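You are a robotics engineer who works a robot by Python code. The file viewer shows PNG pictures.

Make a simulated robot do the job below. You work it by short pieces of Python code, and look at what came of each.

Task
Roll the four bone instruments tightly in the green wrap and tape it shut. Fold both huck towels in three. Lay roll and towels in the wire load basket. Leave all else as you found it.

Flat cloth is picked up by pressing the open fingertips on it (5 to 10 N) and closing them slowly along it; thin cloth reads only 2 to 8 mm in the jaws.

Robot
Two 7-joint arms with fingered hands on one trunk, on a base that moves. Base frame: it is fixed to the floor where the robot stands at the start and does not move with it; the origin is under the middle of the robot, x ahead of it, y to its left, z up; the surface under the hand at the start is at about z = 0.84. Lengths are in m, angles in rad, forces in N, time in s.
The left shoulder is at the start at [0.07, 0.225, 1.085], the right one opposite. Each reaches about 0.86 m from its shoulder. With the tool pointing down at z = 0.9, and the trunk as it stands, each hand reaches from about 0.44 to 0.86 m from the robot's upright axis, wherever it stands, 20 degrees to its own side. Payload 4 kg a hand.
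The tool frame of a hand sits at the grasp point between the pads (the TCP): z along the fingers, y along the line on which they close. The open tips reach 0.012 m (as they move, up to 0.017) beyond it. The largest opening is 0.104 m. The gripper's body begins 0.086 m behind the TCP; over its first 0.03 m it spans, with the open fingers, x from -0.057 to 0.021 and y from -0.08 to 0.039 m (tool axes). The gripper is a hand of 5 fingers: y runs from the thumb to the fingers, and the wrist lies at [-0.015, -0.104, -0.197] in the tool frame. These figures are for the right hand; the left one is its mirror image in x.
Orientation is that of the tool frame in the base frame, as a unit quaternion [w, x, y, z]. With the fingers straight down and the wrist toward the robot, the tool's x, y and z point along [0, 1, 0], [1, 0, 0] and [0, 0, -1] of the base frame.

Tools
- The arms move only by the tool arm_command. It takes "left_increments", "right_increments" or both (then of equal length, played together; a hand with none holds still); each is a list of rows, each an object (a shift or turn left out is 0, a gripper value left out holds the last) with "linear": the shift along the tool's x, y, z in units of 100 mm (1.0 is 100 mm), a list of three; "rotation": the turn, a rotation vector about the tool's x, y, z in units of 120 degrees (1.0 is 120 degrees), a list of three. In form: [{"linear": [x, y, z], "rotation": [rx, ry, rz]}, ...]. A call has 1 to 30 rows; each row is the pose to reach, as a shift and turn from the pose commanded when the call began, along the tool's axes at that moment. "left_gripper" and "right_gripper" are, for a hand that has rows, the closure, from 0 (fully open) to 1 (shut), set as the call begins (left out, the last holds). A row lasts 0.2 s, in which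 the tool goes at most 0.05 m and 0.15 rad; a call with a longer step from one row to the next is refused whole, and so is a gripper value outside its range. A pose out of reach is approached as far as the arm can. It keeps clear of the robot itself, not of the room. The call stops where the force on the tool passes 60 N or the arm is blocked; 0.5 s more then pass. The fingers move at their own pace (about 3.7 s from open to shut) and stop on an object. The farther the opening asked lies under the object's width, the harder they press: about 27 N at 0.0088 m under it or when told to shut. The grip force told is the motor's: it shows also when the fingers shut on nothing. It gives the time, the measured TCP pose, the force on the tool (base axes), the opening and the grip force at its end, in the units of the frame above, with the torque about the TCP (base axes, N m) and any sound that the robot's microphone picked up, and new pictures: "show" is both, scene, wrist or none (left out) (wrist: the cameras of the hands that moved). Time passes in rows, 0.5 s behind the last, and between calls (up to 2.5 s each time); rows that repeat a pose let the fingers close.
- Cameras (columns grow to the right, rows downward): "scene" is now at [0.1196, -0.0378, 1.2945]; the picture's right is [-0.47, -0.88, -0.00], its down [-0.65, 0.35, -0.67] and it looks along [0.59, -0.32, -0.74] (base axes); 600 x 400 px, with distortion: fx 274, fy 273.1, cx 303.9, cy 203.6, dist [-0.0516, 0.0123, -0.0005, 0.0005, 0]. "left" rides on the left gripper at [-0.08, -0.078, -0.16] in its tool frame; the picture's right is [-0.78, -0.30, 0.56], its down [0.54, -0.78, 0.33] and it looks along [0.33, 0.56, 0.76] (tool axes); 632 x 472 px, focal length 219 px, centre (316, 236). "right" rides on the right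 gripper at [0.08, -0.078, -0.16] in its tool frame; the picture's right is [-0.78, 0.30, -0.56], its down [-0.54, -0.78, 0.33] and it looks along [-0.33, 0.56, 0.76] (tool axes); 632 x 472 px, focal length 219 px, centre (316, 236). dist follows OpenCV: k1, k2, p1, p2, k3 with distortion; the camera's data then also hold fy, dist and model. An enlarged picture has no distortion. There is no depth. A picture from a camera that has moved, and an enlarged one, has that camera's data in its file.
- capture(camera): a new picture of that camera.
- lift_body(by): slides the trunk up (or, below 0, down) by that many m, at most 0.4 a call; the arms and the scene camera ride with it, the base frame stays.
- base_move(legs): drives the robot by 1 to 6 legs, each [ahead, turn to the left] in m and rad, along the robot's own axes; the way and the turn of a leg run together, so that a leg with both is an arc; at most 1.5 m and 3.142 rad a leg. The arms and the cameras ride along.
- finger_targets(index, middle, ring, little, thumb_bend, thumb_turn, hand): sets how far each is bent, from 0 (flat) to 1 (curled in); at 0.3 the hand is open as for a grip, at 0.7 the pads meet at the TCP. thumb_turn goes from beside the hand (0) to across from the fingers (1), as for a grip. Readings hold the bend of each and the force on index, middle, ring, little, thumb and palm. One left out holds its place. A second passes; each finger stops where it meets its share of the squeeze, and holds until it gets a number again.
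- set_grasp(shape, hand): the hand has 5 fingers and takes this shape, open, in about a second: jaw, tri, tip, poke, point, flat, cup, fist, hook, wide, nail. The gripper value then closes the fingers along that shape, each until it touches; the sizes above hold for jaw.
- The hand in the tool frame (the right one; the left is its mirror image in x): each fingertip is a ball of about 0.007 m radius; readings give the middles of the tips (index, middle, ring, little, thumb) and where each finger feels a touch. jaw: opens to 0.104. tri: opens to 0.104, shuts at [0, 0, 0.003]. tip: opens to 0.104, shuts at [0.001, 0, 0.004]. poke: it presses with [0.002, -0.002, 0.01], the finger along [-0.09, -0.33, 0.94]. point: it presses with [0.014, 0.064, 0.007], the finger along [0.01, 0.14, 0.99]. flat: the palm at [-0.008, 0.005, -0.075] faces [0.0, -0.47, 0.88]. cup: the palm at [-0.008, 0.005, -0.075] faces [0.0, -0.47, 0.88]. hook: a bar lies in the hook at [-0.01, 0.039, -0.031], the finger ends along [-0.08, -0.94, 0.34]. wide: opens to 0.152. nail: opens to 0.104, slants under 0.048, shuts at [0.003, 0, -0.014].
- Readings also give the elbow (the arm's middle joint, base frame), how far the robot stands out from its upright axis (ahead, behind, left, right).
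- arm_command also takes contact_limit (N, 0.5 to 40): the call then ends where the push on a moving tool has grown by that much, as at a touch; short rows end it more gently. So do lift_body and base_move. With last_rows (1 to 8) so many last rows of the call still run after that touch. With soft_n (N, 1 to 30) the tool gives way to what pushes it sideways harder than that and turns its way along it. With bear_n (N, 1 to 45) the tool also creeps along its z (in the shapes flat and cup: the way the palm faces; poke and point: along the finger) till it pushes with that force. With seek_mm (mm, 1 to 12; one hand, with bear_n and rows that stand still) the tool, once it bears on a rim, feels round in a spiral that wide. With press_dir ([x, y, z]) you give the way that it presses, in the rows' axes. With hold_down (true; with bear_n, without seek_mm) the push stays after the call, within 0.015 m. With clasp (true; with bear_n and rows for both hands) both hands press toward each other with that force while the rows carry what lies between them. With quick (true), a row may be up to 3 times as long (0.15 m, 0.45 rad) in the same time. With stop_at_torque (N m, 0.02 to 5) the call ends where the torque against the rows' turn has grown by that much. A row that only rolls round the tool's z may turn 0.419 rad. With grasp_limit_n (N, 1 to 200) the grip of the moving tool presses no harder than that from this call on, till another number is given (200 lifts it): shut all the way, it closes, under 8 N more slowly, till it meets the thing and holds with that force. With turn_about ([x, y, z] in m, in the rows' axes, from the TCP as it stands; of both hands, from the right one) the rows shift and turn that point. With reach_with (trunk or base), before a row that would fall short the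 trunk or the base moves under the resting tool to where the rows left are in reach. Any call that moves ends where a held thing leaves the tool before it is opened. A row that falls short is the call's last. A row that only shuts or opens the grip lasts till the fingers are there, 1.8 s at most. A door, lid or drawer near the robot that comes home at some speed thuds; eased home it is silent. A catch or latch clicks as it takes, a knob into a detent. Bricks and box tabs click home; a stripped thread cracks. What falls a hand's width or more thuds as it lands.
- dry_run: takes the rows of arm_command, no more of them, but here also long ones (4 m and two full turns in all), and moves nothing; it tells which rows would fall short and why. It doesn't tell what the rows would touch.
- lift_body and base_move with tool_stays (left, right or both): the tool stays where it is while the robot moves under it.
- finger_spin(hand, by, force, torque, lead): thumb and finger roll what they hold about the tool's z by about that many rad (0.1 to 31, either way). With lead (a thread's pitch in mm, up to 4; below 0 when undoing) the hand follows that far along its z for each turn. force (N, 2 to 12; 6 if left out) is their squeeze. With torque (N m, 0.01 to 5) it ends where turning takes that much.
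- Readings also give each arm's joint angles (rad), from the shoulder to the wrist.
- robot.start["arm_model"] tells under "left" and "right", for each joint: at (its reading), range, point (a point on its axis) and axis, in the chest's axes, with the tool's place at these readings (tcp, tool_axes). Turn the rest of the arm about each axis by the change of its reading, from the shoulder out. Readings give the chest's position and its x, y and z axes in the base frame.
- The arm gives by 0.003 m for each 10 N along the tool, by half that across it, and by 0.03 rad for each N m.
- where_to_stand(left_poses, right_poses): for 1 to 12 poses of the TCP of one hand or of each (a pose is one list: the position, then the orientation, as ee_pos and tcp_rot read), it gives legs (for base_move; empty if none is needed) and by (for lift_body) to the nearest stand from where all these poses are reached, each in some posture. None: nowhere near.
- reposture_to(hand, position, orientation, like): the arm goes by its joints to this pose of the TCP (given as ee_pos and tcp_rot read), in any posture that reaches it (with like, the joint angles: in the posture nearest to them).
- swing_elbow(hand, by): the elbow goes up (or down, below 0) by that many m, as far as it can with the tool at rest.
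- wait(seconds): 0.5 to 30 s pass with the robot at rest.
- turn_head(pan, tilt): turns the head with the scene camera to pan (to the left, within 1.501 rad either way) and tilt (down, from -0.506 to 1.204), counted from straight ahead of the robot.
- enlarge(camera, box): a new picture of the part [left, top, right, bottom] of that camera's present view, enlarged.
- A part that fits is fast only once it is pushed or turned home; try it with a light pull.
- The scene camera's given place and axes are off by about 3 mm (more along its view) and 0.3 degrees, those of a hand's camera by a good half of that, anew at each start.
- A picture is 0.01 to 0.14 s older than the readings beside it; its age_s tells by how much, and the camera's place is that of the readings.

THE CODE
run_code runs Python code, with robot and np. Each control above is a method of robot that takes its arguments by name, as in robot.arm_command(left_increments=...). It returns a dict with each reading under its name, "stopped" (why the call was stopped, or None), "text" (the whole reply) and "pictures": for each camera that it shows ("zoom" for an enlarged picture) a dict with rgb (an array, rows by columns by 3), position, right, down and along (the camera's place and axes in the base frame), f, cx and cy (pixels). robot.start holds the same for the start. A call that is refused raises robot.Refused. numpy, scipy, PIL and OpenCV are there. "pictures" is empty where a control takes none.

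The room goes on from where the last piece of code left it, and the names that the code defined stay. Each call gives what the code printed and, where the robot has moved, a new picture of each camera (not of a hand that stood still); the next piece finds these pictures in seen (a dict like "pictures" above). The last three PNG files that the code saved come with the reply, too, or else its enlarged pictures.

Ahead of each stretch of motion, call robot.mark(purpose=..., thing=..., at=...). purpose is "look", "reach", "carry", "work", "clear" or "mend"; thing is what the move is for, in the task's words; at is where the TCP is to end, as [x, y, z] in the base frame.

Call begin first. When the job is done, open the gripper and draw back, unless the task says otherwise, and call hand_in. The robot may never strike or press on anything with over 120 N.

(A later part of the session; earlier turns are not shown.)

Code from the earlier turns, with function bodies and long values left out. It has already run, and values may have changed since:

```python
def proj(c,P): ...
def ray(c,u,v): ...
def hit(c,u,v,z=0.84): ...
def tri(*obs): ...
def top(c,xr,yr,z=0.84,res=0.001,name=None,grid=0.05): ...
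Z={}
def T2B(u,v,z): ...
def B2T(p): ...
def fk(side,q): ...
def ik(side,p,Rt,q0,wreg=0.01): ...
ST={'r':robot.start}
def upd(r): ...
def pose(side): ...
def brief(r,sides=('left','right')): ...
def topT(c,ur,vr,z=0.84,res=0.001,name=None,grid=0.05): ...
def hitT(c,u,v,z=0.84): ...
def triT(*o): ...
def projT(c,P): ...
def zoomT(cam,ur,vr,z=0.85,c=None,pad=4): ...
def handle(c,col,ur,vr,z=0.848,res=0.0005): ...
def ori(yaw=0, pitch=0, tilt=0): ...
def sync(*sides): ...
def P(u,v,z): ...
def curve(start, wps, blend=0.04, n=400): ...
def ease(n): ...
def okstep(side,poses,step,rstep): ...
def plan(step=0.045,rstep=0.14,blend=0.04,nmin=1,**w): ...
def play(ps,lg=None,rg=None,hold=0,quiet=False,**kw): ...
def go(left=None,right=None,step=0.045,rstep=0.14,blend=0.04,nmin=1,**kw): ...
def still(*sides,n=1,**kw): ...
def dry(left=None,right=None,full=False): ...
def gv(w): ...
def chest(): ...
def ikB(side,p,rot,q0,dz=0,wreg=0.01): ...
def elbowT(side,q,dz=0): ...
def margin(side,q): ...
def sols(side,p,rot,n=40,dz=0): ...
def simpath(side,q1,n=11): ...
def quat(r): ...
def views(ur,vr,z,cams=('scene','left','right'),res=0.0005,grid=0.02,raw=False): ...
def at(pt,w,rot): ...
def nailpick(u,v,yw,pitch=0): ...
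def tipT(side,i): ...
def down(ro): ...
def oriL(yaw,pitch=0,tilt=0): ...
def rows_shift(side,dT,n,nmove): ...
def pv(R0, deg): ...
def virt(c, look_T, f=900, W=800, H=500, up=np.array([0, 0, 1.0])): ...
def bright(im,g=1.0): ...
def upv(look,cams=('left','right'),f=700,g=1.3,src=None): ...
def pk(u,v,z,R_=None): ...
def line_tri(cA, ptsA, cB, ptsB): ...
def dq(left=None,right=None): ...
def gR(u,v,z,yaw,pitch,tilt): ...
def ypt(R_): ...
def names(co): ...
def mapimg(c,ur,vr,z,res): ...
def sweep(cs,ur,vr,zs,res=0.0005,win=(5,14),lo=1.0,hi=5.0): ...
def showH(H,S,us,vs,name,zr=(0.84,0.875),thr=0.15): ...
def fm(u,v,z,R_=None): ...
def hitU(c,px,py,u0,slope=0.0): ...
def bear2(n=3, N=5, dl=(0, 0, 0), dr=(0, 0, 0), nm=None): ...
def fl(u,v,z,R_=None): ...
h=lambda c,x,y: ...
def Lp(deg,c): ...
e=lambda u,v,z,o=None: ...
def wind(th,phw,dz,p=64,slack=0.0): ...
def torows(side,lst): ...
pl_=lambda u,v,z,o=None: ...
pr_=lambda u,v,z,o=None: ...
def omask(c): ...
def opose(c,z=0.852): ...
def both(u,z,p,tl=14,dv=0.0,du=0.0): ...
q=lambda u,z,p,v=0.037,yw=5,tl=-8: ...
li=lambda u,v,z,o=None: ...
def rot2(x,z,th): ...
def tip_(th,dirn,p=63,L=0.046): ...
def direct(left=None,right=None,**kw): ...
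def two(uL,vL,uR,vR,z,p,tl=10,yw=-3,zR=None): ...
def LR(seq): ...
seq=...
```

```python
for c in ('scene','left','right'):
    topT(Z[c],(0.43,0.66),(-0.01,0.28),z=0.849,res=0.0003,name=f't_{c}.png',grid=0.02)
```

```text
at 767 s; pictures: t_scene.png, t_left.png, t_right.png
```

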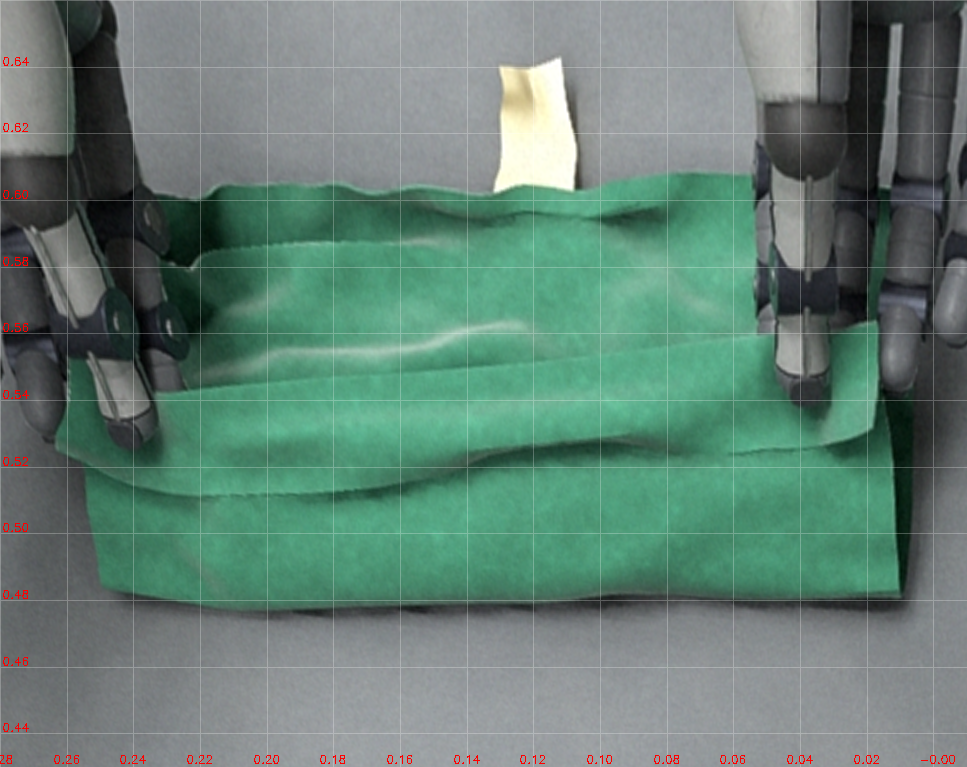

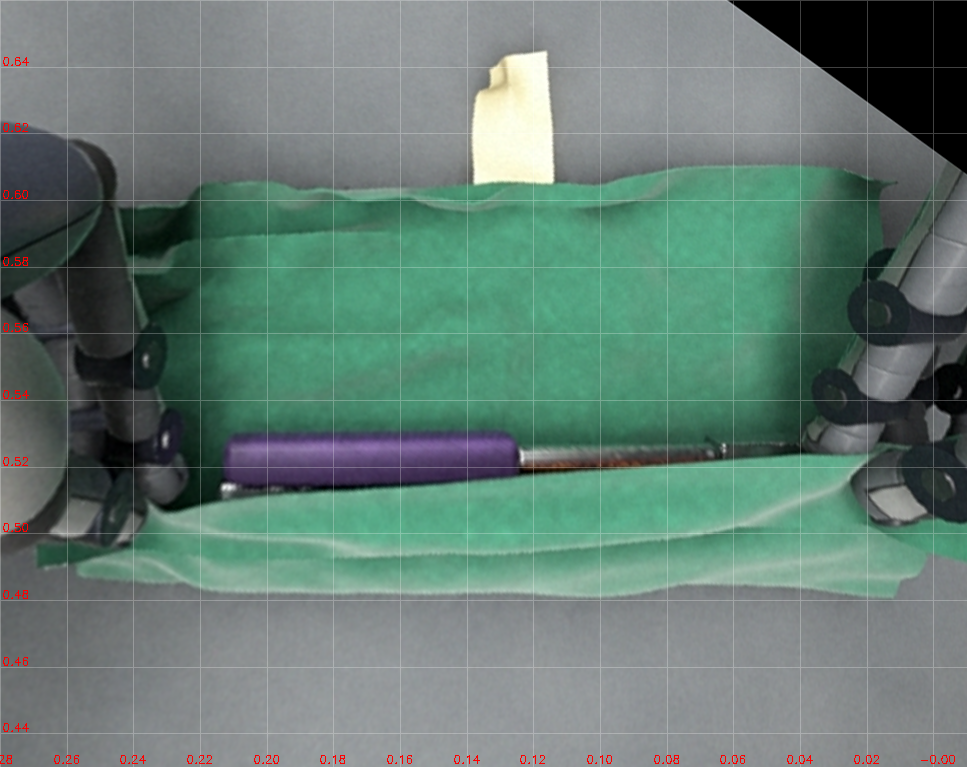

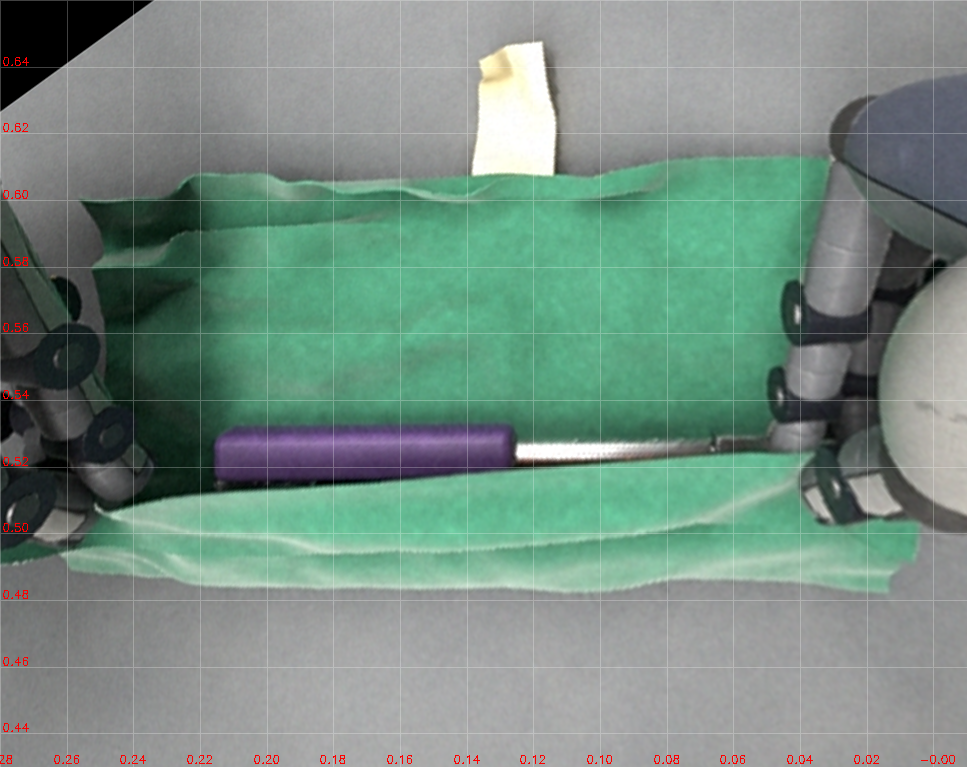

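```python
sync()
robot.mark(purpose='work',thing='green wrap',at=list(map(float,P(0.543,0.041,0.871))))
r=go(**LR([two(0.535,0.235,0.543,0.041,0.867,-46,zR=0.871)]),step=0.005)
robot.mark(purpose='clear',thing='green wrap',at=list(map(float,P(0.585,0.041,0.888))))
r=still('left','right',n=3,lg=gv(0.013),rg=gv(0.013))
seq=[two(0.553,0.236,0.561,0.040,0.876,-42,zR=0.879),two(0.575,0.230,0.585,0.041,0.890,-15),two(0.578,0.226,0.586,0.041,0.885,0)]
print(dq(**LR(seq)))
r=go(**LR(seq),step=0.015,rstep=0.12,lg=gv(0.028),rg=gv(0.028))
views((0.43,0.66),(-0.01,0.28),0.85,raw=True)
for c in ('left','right'):
    topT(Z[c],(0.43,0.66),(-0.01,0.28),z=0.845,res=0.0003,name=f't_{c}.png',grid=0.02)
```

```text
t 767.9 stopped None
  left T [0.5345 0.2358 0.8673] F [-3.0, -0.1, -0.1] w 0.0 g 6.9 ff [0.0, 0.0, 0.1, 0.0, 0.0, 0.0] q [0.99, 0.595, -1.011, 1.159, 1.241, -1.641, 0.503]
  right T [0.5433 0.041  0.8709] F [-3.7, 1.9, 0.8] w 0.0 g 6.6 ff [0.0, 0.1, 0.0, 0.1, 0.0, 0.0] q [1.15, -0.014, -1.223, 0.796, 1.234, -1.541, 0.808]
t 768.9 stopped None
  left T [0.5352 0.2346 0.8669] F [-1.6, 2.6, 0.9] w 0.012 g 0.0 ff [0.0, 0.0, 0.1, 0.0, 0.1, 0.0] q [0.995, 0.585, -1.012, 1.143, 1.243, -1.646, 0.497]
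  right T [0.5424 0.0411 0.8717] F [-2.6, 1.3, 0.1] w 0.0132 g 0.0 ff [0.0, 0.0, 0.0, 0.0, 0.1, 0.0] q [1.15, -0.01, -1.223, 0.805, 1.234, -1.543, 0.815]
every row is in reach
t 771.4 stopped None
  left T [0.5778 0.2259 0.8854] F [-2.9, 2.1, 2.0] w 0.026 g 0.1 ff [0.0, 0.0, 0.1, 0.1, 0.0, 0.0] q [0.723, 0.878, -0.923, 1.758, 0.766, -0.993, 0.794]
  right T [0.5864 0.0409 0.8846] F [-0.8, 0.7, -0.2] w 0.026 g 0.0 ff [0.0, 0.1, 0.1, 0.1, 0.0, 0.0] q [1.07, 0.278, -1.395, 1.52, 0.529, -1.178, 1.307]
at 771 s; pictures: scene, right, left, v_right.png, t_left.png, t_right.png
```

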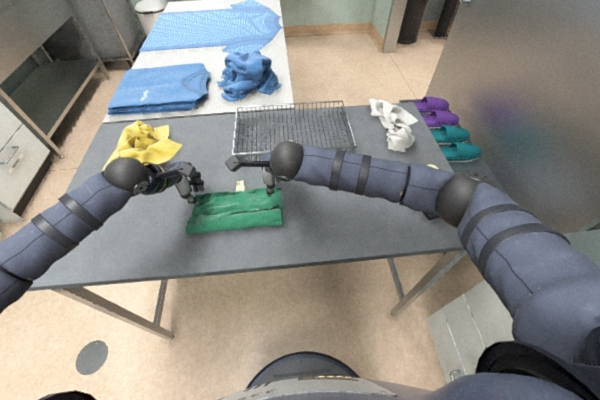

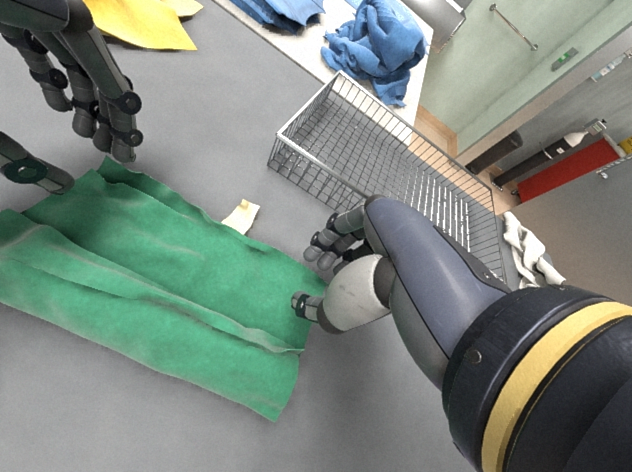

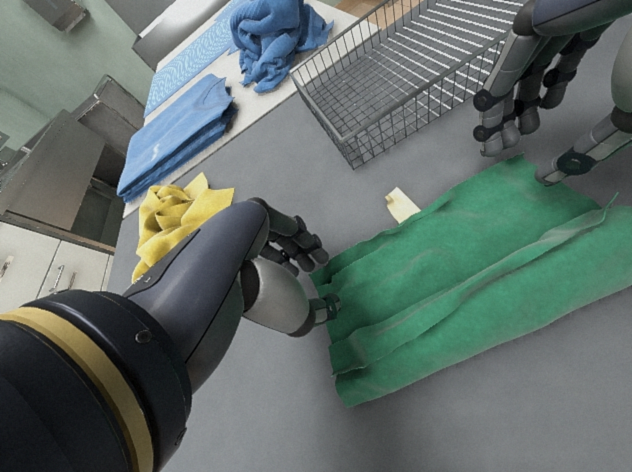

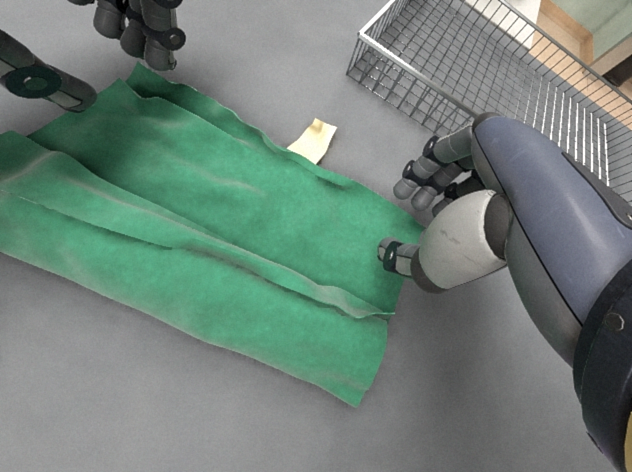

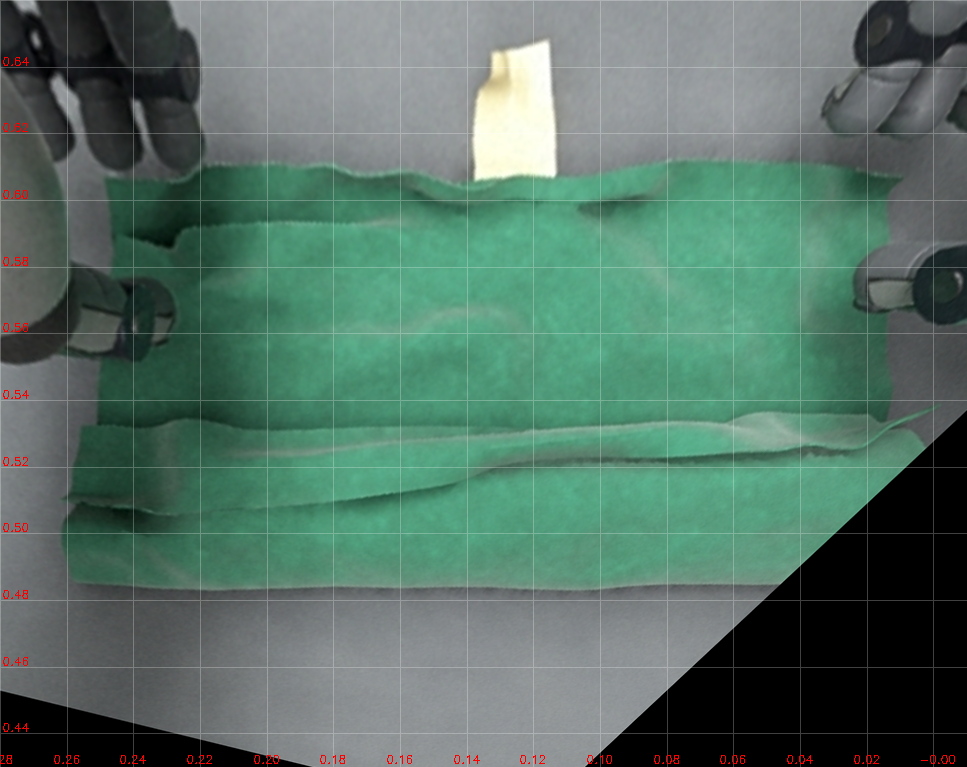

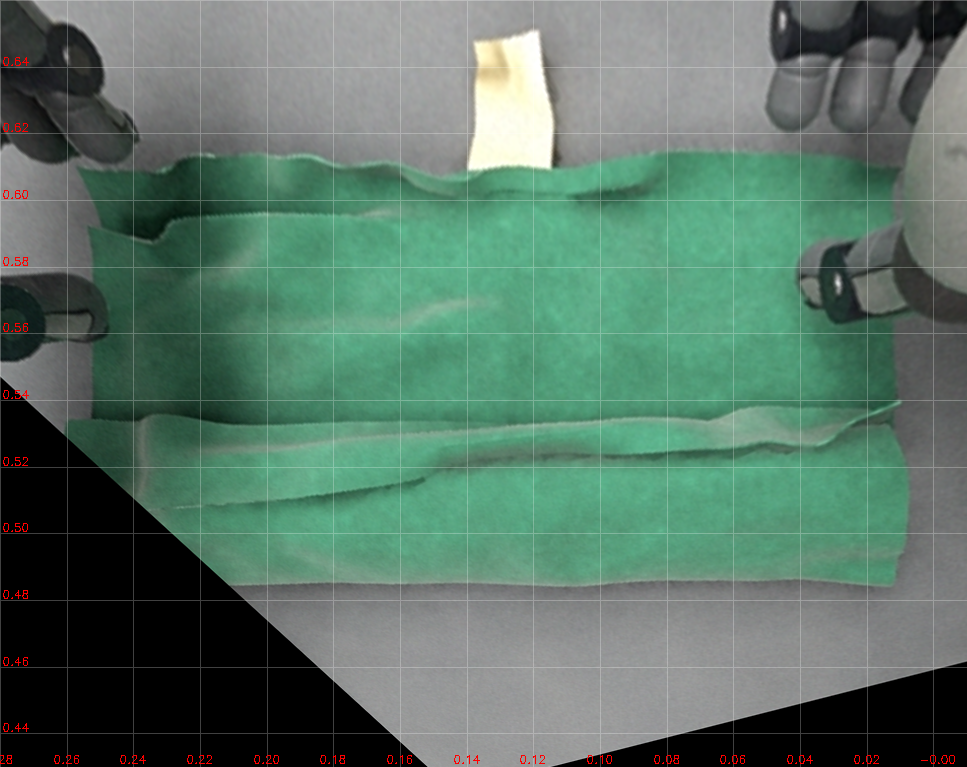

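```python
sync()
robot.mark(purpose='reach',thing='green wrap',at=list(map(float,P(0.586,0.043,0.853))))
r=go(**LR([two(0.584,0.217,0.586,0.043,0.868,2),two(0.584,0.217,0.586,0.043,0.8535,2)]),step=0.010,blend=0.005,lg=gv(0.024),rg=gv(0.028))
r=still('left','right',n=3,bear_n=7); sync()
for s_ in ('left','right'): print([np.round(tipT(s_,i),4) for i in (0,1,4)])
views((0.53,0.66),(-0.01,0.28),0.845,raw=True)
```

```text
t 772.8 stopped None
  left T [0.5845 0.2177 0.8538] F [-0.2, -0.7, 2.2] w 0.024 g 0.1 ff [0.0, 0.1, 0.0, 0.0, 0.0, 0.0] q [0.675, 0.829, -0.941, 1.702, 0.665, -0.916, 0.815]
  right T [0.5855 0.043  0.854 ] F [-1.4, -0.3, 0.0] w 0.026 g 0.0 ff [0.0, 0.0, 0.0, 0.1, 0.0, 0.0] q [1.028, 0.262, -1.436, 1.478, 0.445, -1.127, 1.363]
t 773.9 stopped None
  left T [0.5834 0.2164 0.8534] F [-1.1, -0.9, 5.8] w 0.024 g 0.0 ff [0.0, 1.9, 0.0, 0.0, 0.0, 0.0] q [0.675, 0.826, -0.942, 1.7, 0.663, -0.918, 0.817]
  right T [0.5859 0.0439 0.8535] F [-2.1, 0.7, 7.0] w 0.0276 g 0.0 ff [0.0, 1.1, 0.1, 0.1, 3.2, 0.0] q [1.023, 0.262, -1.436, 1.477, 0.435, -1.112, 1.363]
[array([0.6029, 0.2088, 0.8514]), array([0.6032, 0.225 , 0.8483]), array([0.5641, 0.2164, 0.8502])]
[array([0.6065, 0.0516, 0.8512]), array([0.6084, 0.0351, 0.8487]), array([0.5642, 0.0438, 0.8492])]
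at 774 s; pictures: scene, right, left, v_scene.png, v_left.png, v_right.png
```

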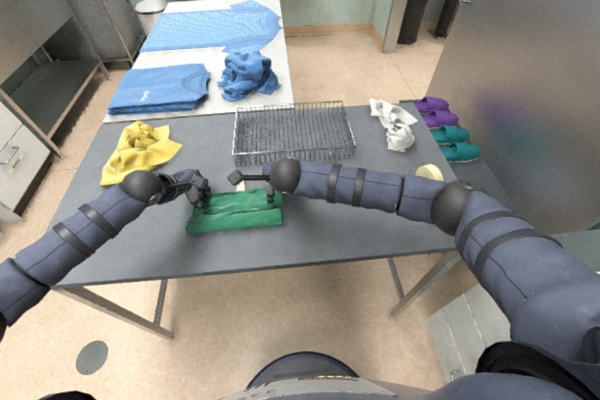

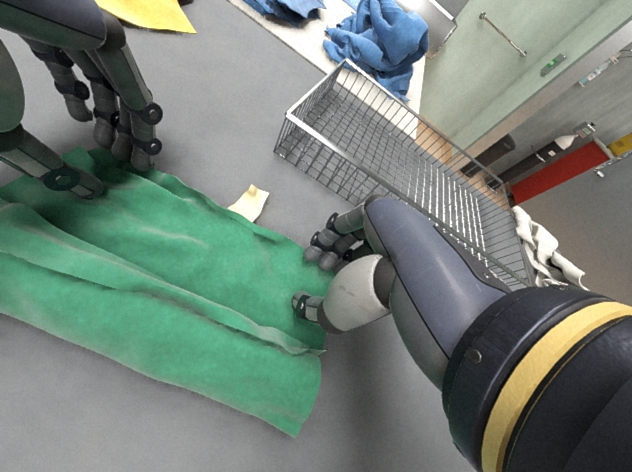

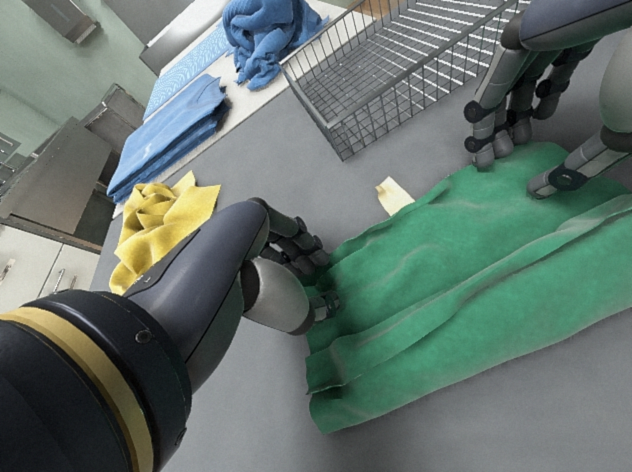

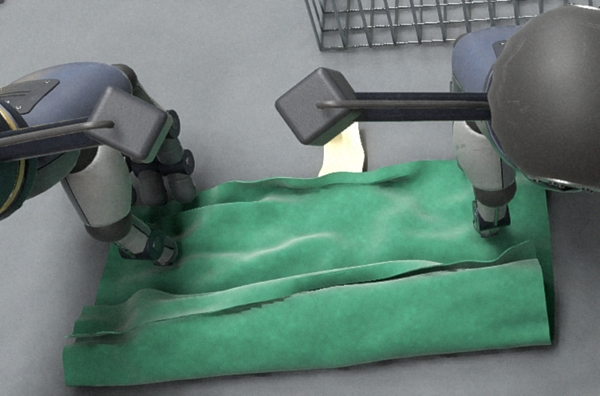

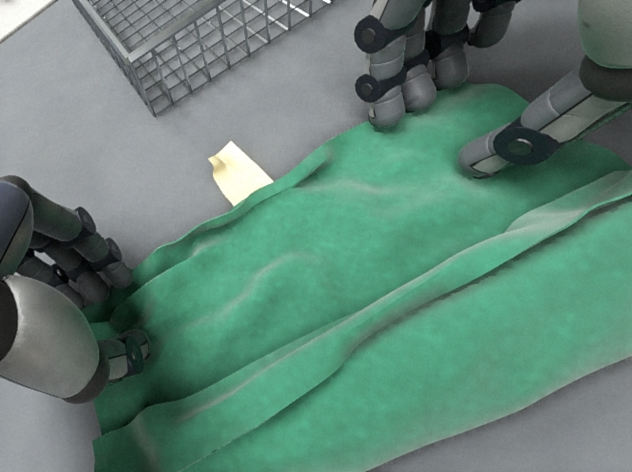

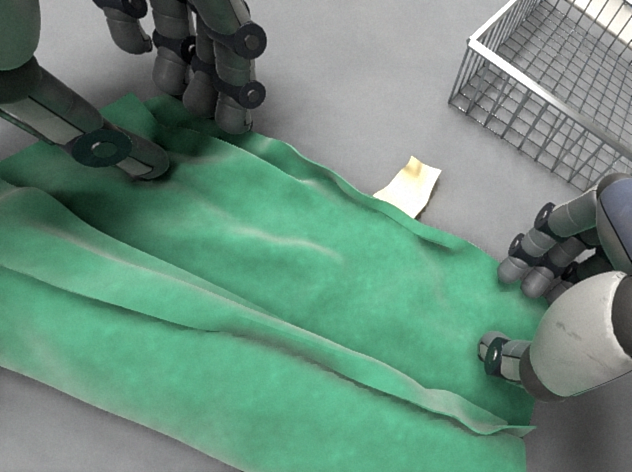

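```python
robot.mark(purpose='work',thing='green wrap',at=list(map(float,P(0.566,0.043,0.875))))
sync()
seq=[two(0.5835-0.0015*k,0.2165,0.586-0.0016*k,0.0438,0.8534,2) for k in range(1,7)]
seq+= [seq[-1]]*5
r=direct(**LR(seq),bear_n=7,lg=1.0,rg=1.0,grasp_limit_n=7); sync()
r=still('left','right',n=2,lg=1.0,rg=1.0,grasp_limit_n=15); sync()
r=go(**LR([two(0.572,0.218,0.574,0.043,0.864,4),two(0.562,0.219,0.564,0.042,0.877,10)]),step=0.007,rstep=0.06)
views((0.47,0.66),(-0.01,0.28),0.86,raw=True)
```

```text
t 776.2 stopped None
  left T [0.5755 0.215  0.8546] F [0.1, 0.3, 5.8] w 0.0 g 7.0 ff [0.0, 3.2, 0.1, 0.0, 0.0, 0.0] q [0.658, 0.84, -0.937, 1.733, 0.648, -0.923, 0.836]
  right T [0.5763 0.0444 0.8536] F [-0.3, 0.9, 6.8] w 0.0 g 6.4 ff [0.0, 1.0, 0.1, 0.0, 0.7, 0.0] q [1.016, 0.269, -1.438, 1.51, 0.426, -1.138, 1.372]
t 776.9 stopped None
  left T [0.5753 0.2151 0.8545] F [-0.2, 0.3, 6.0] w 0.0 g 15.0 ff [0.0, 3.0, 0.0, 0.1, 0.0, 0.1] q [0.658, 0.84, -0.937, 1.733, 0.648, -0.923, 0.836]
  right T [0.5765 0.0438 0.8537] F [-1.3, 1.0, 6.9] w 0.0 g 14.7 ff [0.0, 1.6, 0.0, 0.1, 0.1, 0.0] q [1.016, 0.269, -1.438, 1.51, 0.426, -1.14, 1.374]
t 778.8 stopped None
  left T [0.5612 0.22   0.8722] F [-1.9, -1.5, -1.0] w 0.0 g 6.8 ff [0.0, 0.1, 0.1, 0.1, 0.0, 0.0] q [0.55, 0.916, -0.883, 1.881, 0.473, -0.859, 0.958]
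  right T [0.5642 0.0422 0.8714] F [-0.8, 2.6, -2.6] w 0.0 g 6.6 ff [0.0, 0.0, 0.0, 0.0, 0.0, 0.0] q [0.981, 0.318, -1.449, 1.66, 0.237, -1.19, 1.478]
at 779 s; pictures: scene, right, left, v_scene.png, v_left.png, v_right.png
```

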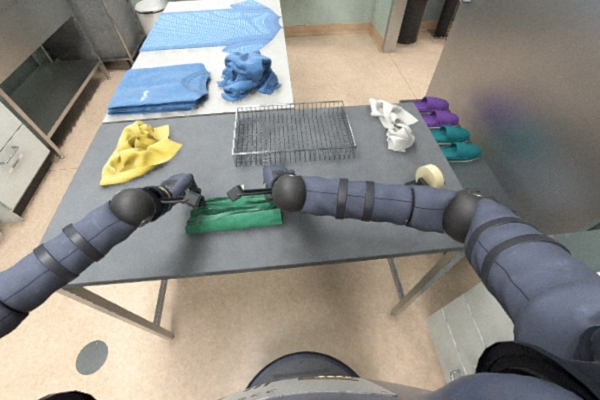

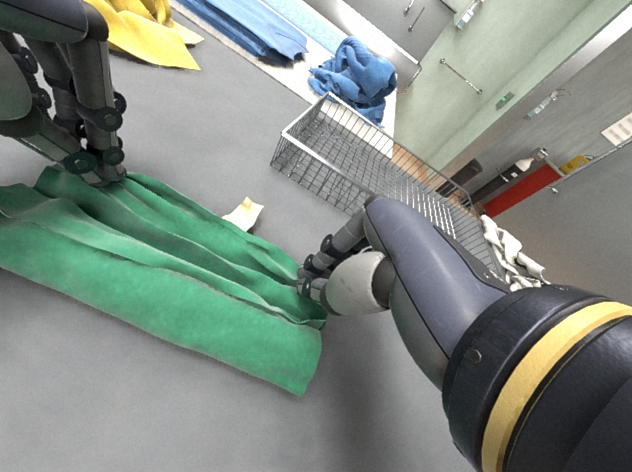

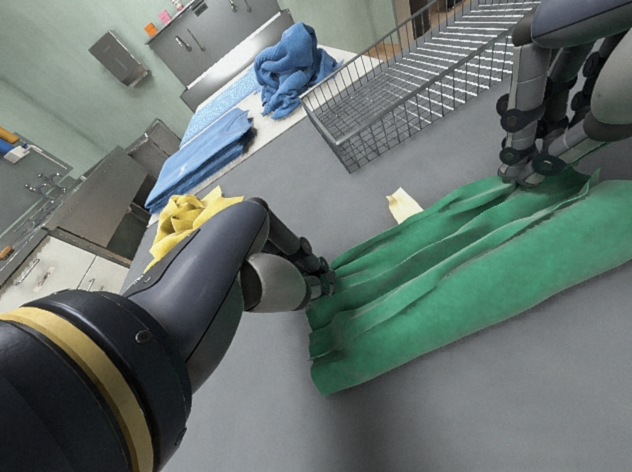

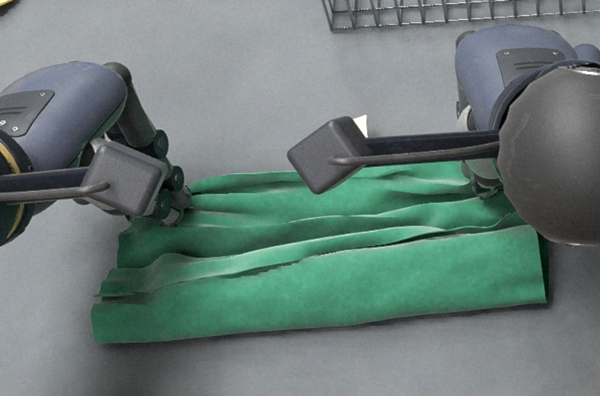

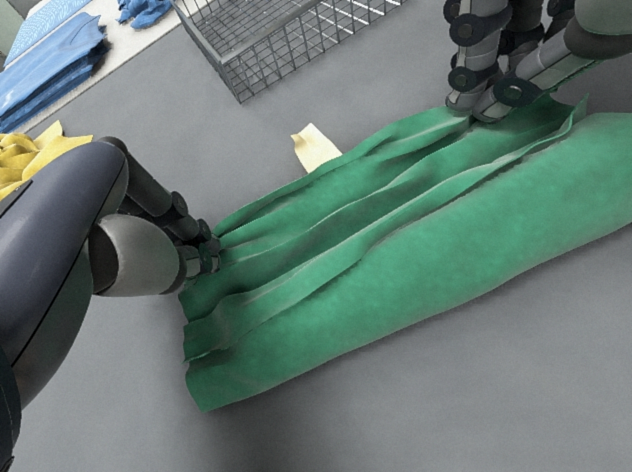

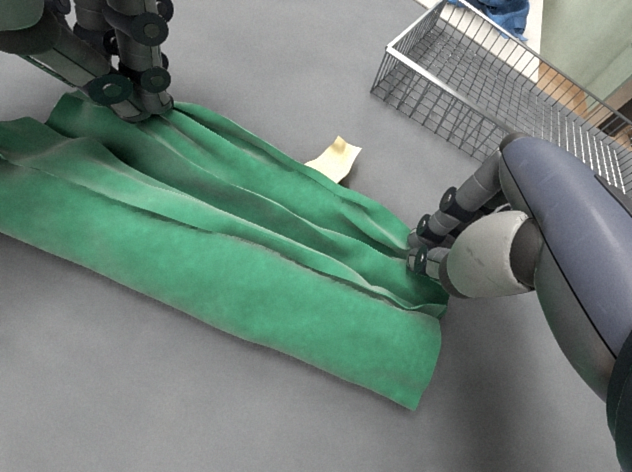

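```python
sync()
robot.mark(purpose='work',thing='green wrap',at=list(map(float,P(0.545,0.041,0.895))))
r=go(**LR([two(0.553,0.221,0.555,0.041,0.886,16),two(0.543,0.222,0.545,0.040,0.894,22)]),step=0.006,rstep=0.06)
views((0.47,0.64),(-0.01,0.28),0.865,raw=True)
```

```text
t 780.8 stopped None
  left T [0.5435 0.2223 0.8932] F [0.0, -1.0, 1.3] w 0.0 g 6.7 ff [0.0, 0.0, 0.0, 0.0, 0.0, 0.0] q [0.344, 0.977, -0.77, 2.023, 0.145, -0.735, 1.138]
  right T [0.5451 0.0404 0.8946] F [-1.8, -0.9, -1.6] w 0.0 g 6.8 ff [0.1, 0.0, 0.1, 0.0, 0.0, 0.0] q [0.937, 0.356, -1.51, 1.819, -0.063, -1.276, 1.592]
at 781 s; pictures: scene, right, left, v_scene.png, v_left.png, v_right.png
```

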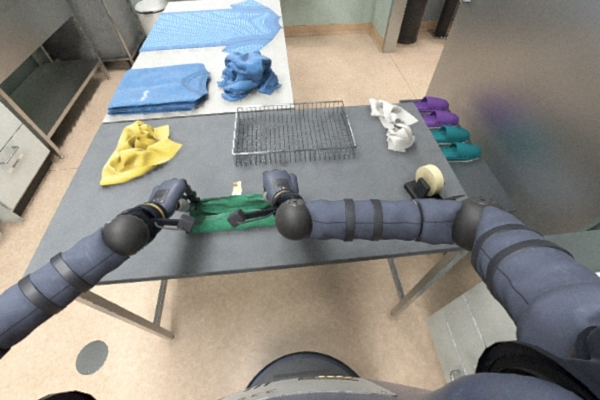

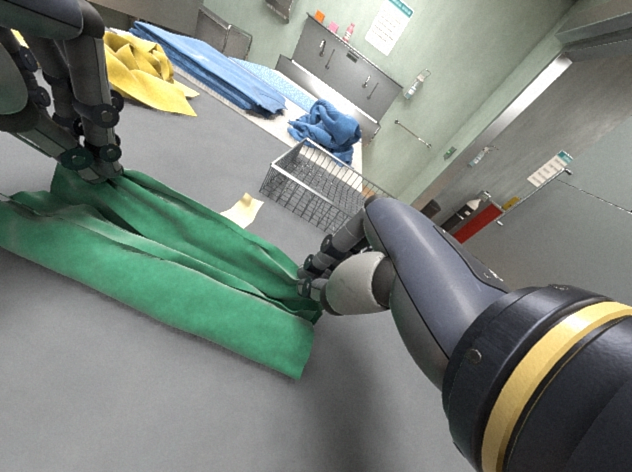

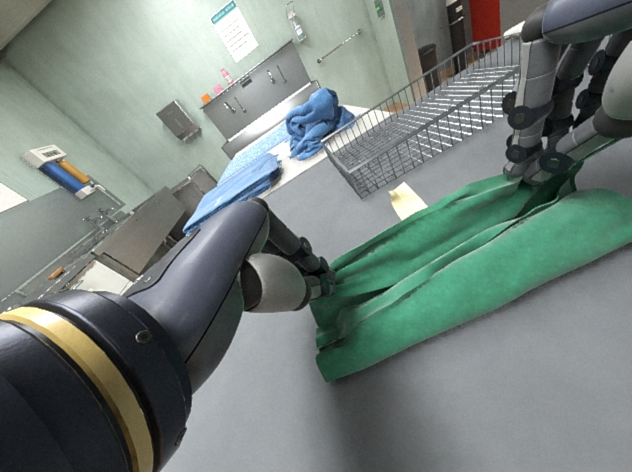

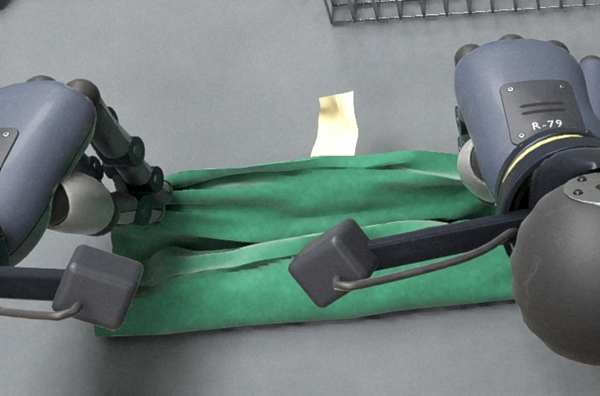

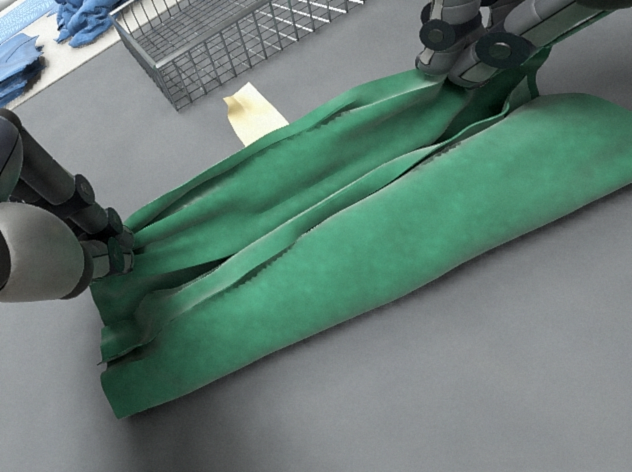

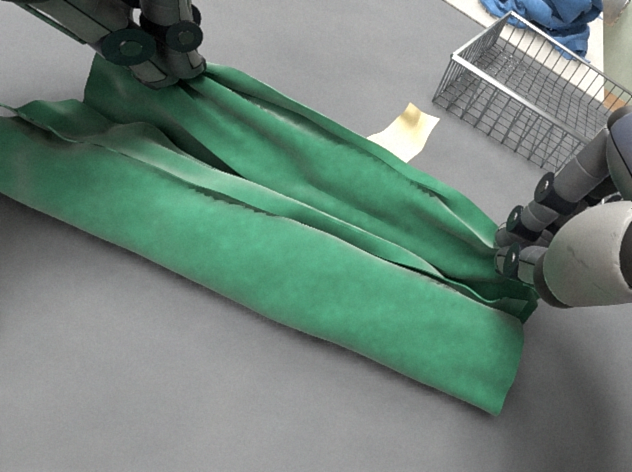

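```python
print('tip R',triT((Z['left'],249,83),(Z['right'],439,119)))
print('root L',triT((Z['left'],246,146),(Z['right'],368,137)),'root R',triT((Z['left'],289,124),(Z['right'],407,162)))
for s_ in ('left','right'): print([np.round(tipT(s_,i),4) for i in (0,1,4)])
topT(Z['scene'],(0.45,0.66),(-0.01,0.28),z=0.85,res=0.0003,name='t_scene.png',grid=0.02)
```

```text
tip R (array([0.5947, 0.1123, 0.9029]), array([0.0019, 0.0019]))
root L (array([0.5608, 0.1361, 0.8922]), array([0.0022, 0.0022])) root R (array([0.5597, 0.1125, 0.8916]), array([0.002, 0.002]))
[array([0.5454, 0.2155, 0.8921]), array([0.549 , 0.2323, 0.8877]), array([0.5385, 0.2215, 0.886 ])]
[array([0.5466, 0.0464, 0.8916]), array([0.5494, 0.0307, 0.891 ]), array([0.5378, 0.04  , 0.8872])]
at 781 s; pictures: t_scene.png
```

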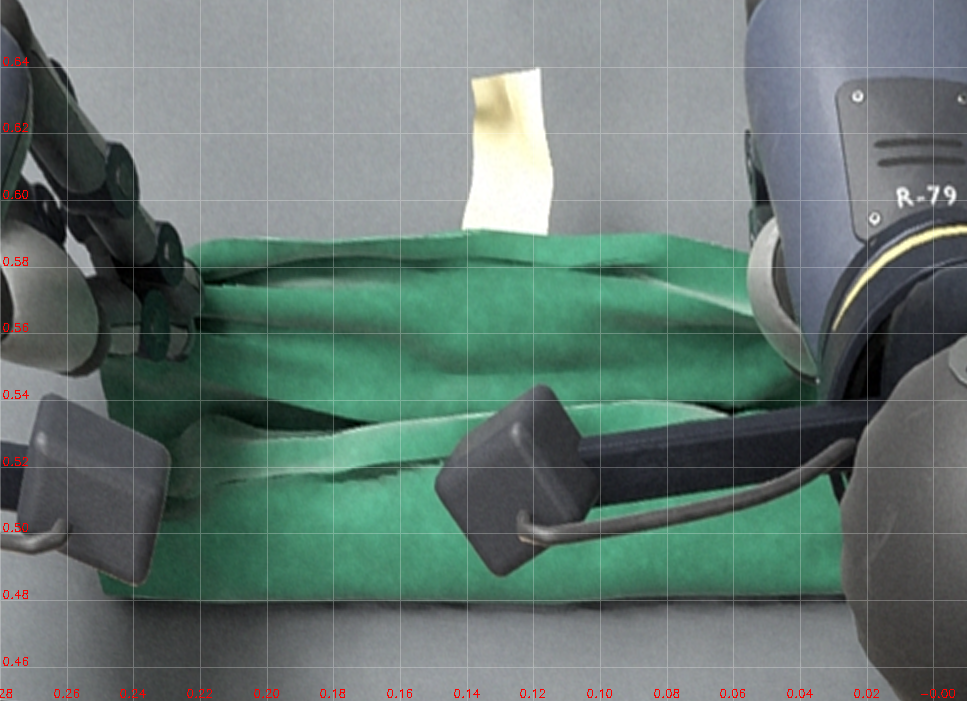

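```python
sync()
seq=[two(0.522,0.223,0.524,0.039,0.900,30),two(0.500,0.223,0.502,0.039,0.894,38),two(0.484,0.223,0.486,0.039,0.882,44)]
print(dq(**LR(seq)))
robot.mark(purpose='work',thing='green wrap',at=list(map(float,seq[-1][1][0])))
r=go(**LR(seq),step=0.007,rstep=0.06)
views((0.44,0.60),(-0.01,0.28),0.865,raw=True)
```

```text
every row is in reach
t 783.7 stopped None
  left T [0.4835 0.2228 0.8824] F [-1.2, -0.5, 2.5] w 0.0 g 6.6 ff [0.1, 0.1, 0.0, 0.0, 0.0, 0.0] q [-0.295, 0.744, -0.353, 2.079, -0.871, -0.403, 1.585]
  right T [0.4859 0.0384 0.8819] F [0.1, -0.2, 1.7] w 0.0 g 6.5 ff [0.0, 0.1, 0.0, 0.0, 0.0, 0.1] q [0.752, 0.372, -1.71, 1.871, -0.747, -1.408, 1.819]
at 784 s; pictures: scene, right, left, v_scene.png, v_left.png, v_right.png
```

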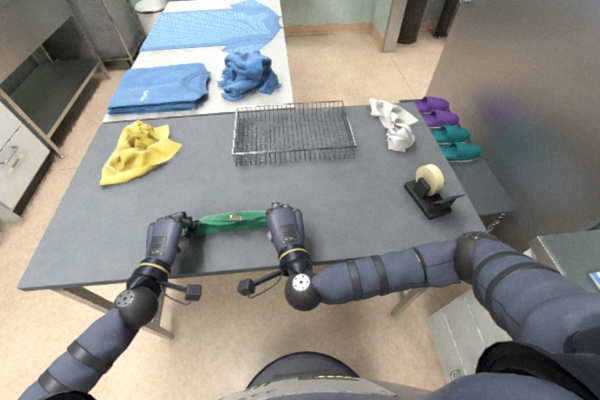

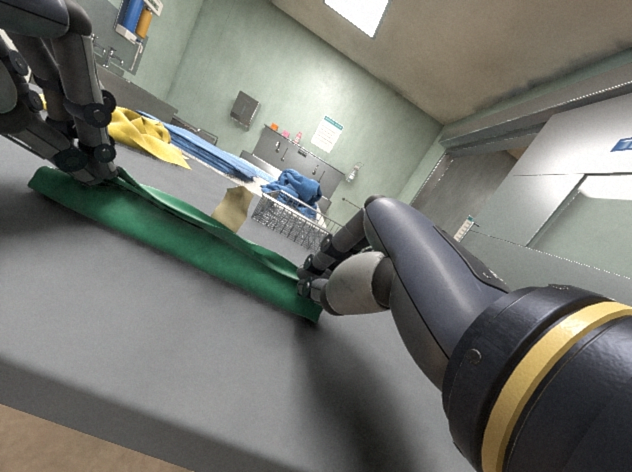

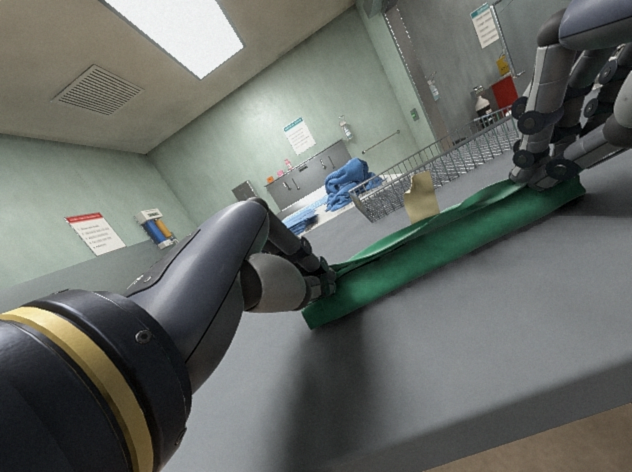

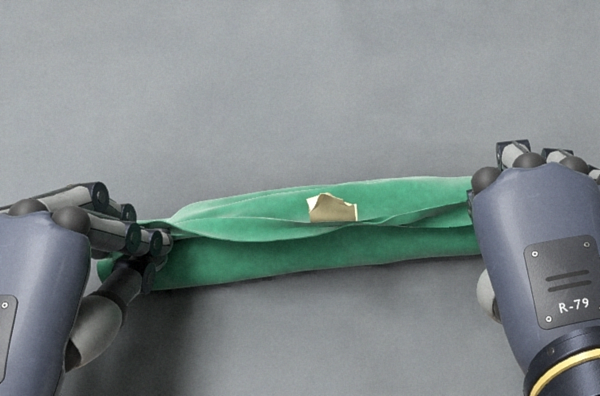

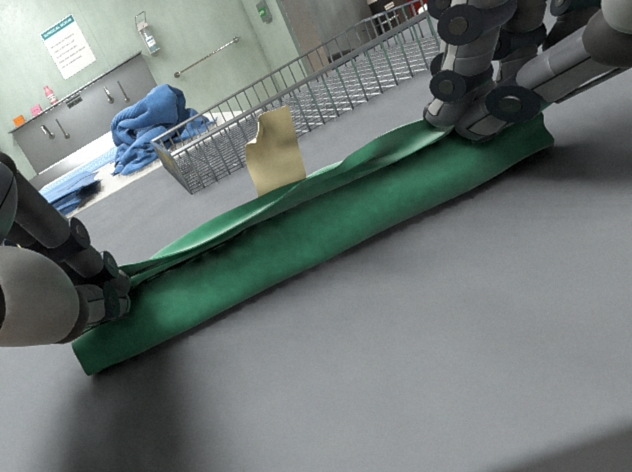

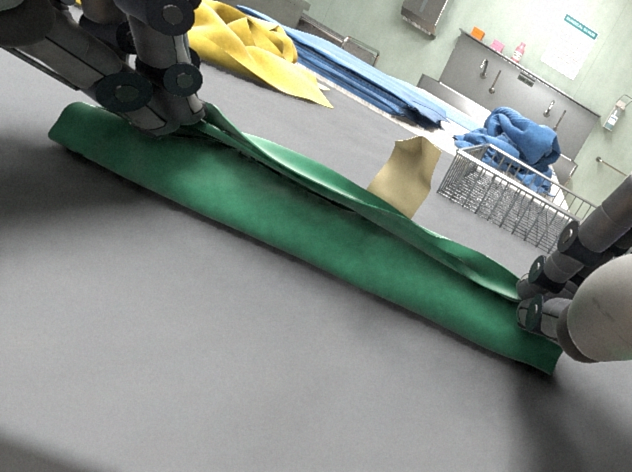

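```python
print('tip R',triT((Z['left'],288,106),(Z['right'],440,152)))
print('root L',triT((Z['left'],258,196),(Z['right'],368,190)),'root R',triT((Z['left'],306,177),(Z['right'],412,218)))
print('near-bottom left',triT((Z['left'],90,374),(Z['right'],50,137)),'right',triT((Z['left'],553,143),(Z['right'],555,372)))
for s_ in ('left','right'): print([np.round(tipT(s_,i),4) for i in (0,1,4)])
topT(Z['scene'],(0.43,0.58),(-0.01,0.28),z=0.85,res=0.0003,name='t_scene.png',grid=0.02)
```

```text
tip R (array([0.473 , 0.1118, 0.9213]), array([0.0017, 0.0017]))
root L (array([0.486 , 0.1353, 0.8871]), array([0.0016, 0.0016])) root R (array([0.4858, 0.1121, 0.8848]), array([0.0019, 0.0019]))
near-bottom left (array([0.474 , 0.2516, 0.8478]), array([0.0016, 0.0016])) right (array([0.4862, 0.011 , 0.8451]), array([0.0025, 0.0025]))
[array([0.4857, 0.216 , 0.8822]), array([0.4905, 0.2328, 0.8791]), array([0.4815, 0.2218, 0.8739])]
[array([0.4871, 0.0448, 0.8815]), array([0.4914, 0.0287, 0.88  ]), array([0.4821, 0.0382, 0.8723])]
at 784 s; pictures: t_scene.png
```

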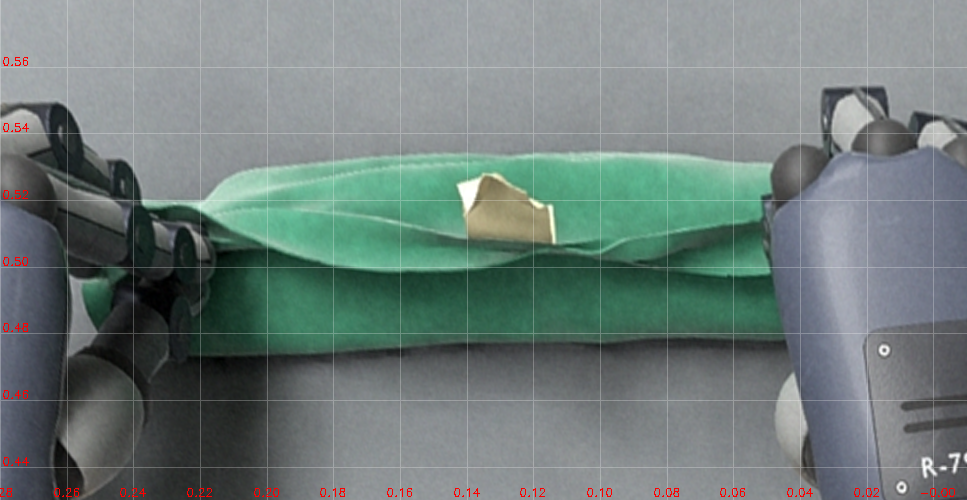

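```python
sync()
seq=[two(0.472,0.225,0.475,0.036,0.874,46),two(0.463,0.226,0.466,0.035,0.865,46)]
print(dq(**LR(seq)))
robot.mark(purpose='work',thing='green wrap',at=list(map(float,seq[-1][1][0])))
r=go(**LR(seq),step=0.004,rstep=0.06)
views((0.42,0.58),(-0.01,0.28),0.86,raw=True)
topT(Z['scene'],(0.41,0.58),(-0.01,0.28),z=0.85,res=0.0003,name='t_scene.png',grid=0.02)
```

```text
every row is in reach
t 786.2 stopped None
  left T [0.4638 0.2256 0.8651] F [-1.7, -1.6, 2.0] w 0.0 g 9.0 ff [0.0, 0.1, 0.1, 0.0, 0.1, 0.0] q [-0.429, 0.578, -0.204, 2.04, -1.115, -0.22, 1.679]
  right T [0.4665 0.0352 0.8646] F [0.4, 1.6, -0.3] w 0.0 g 9.8 ff [0.0, 0.0, 0.0, 0.1, 0.0, 0.0] q [0.712, 0.374, -1.758, 1.855, -0.827, -1.438, 1.859]
at 787 s; pictures: scene, right, left, v_left.png, v_right.png, t_scene.png
```

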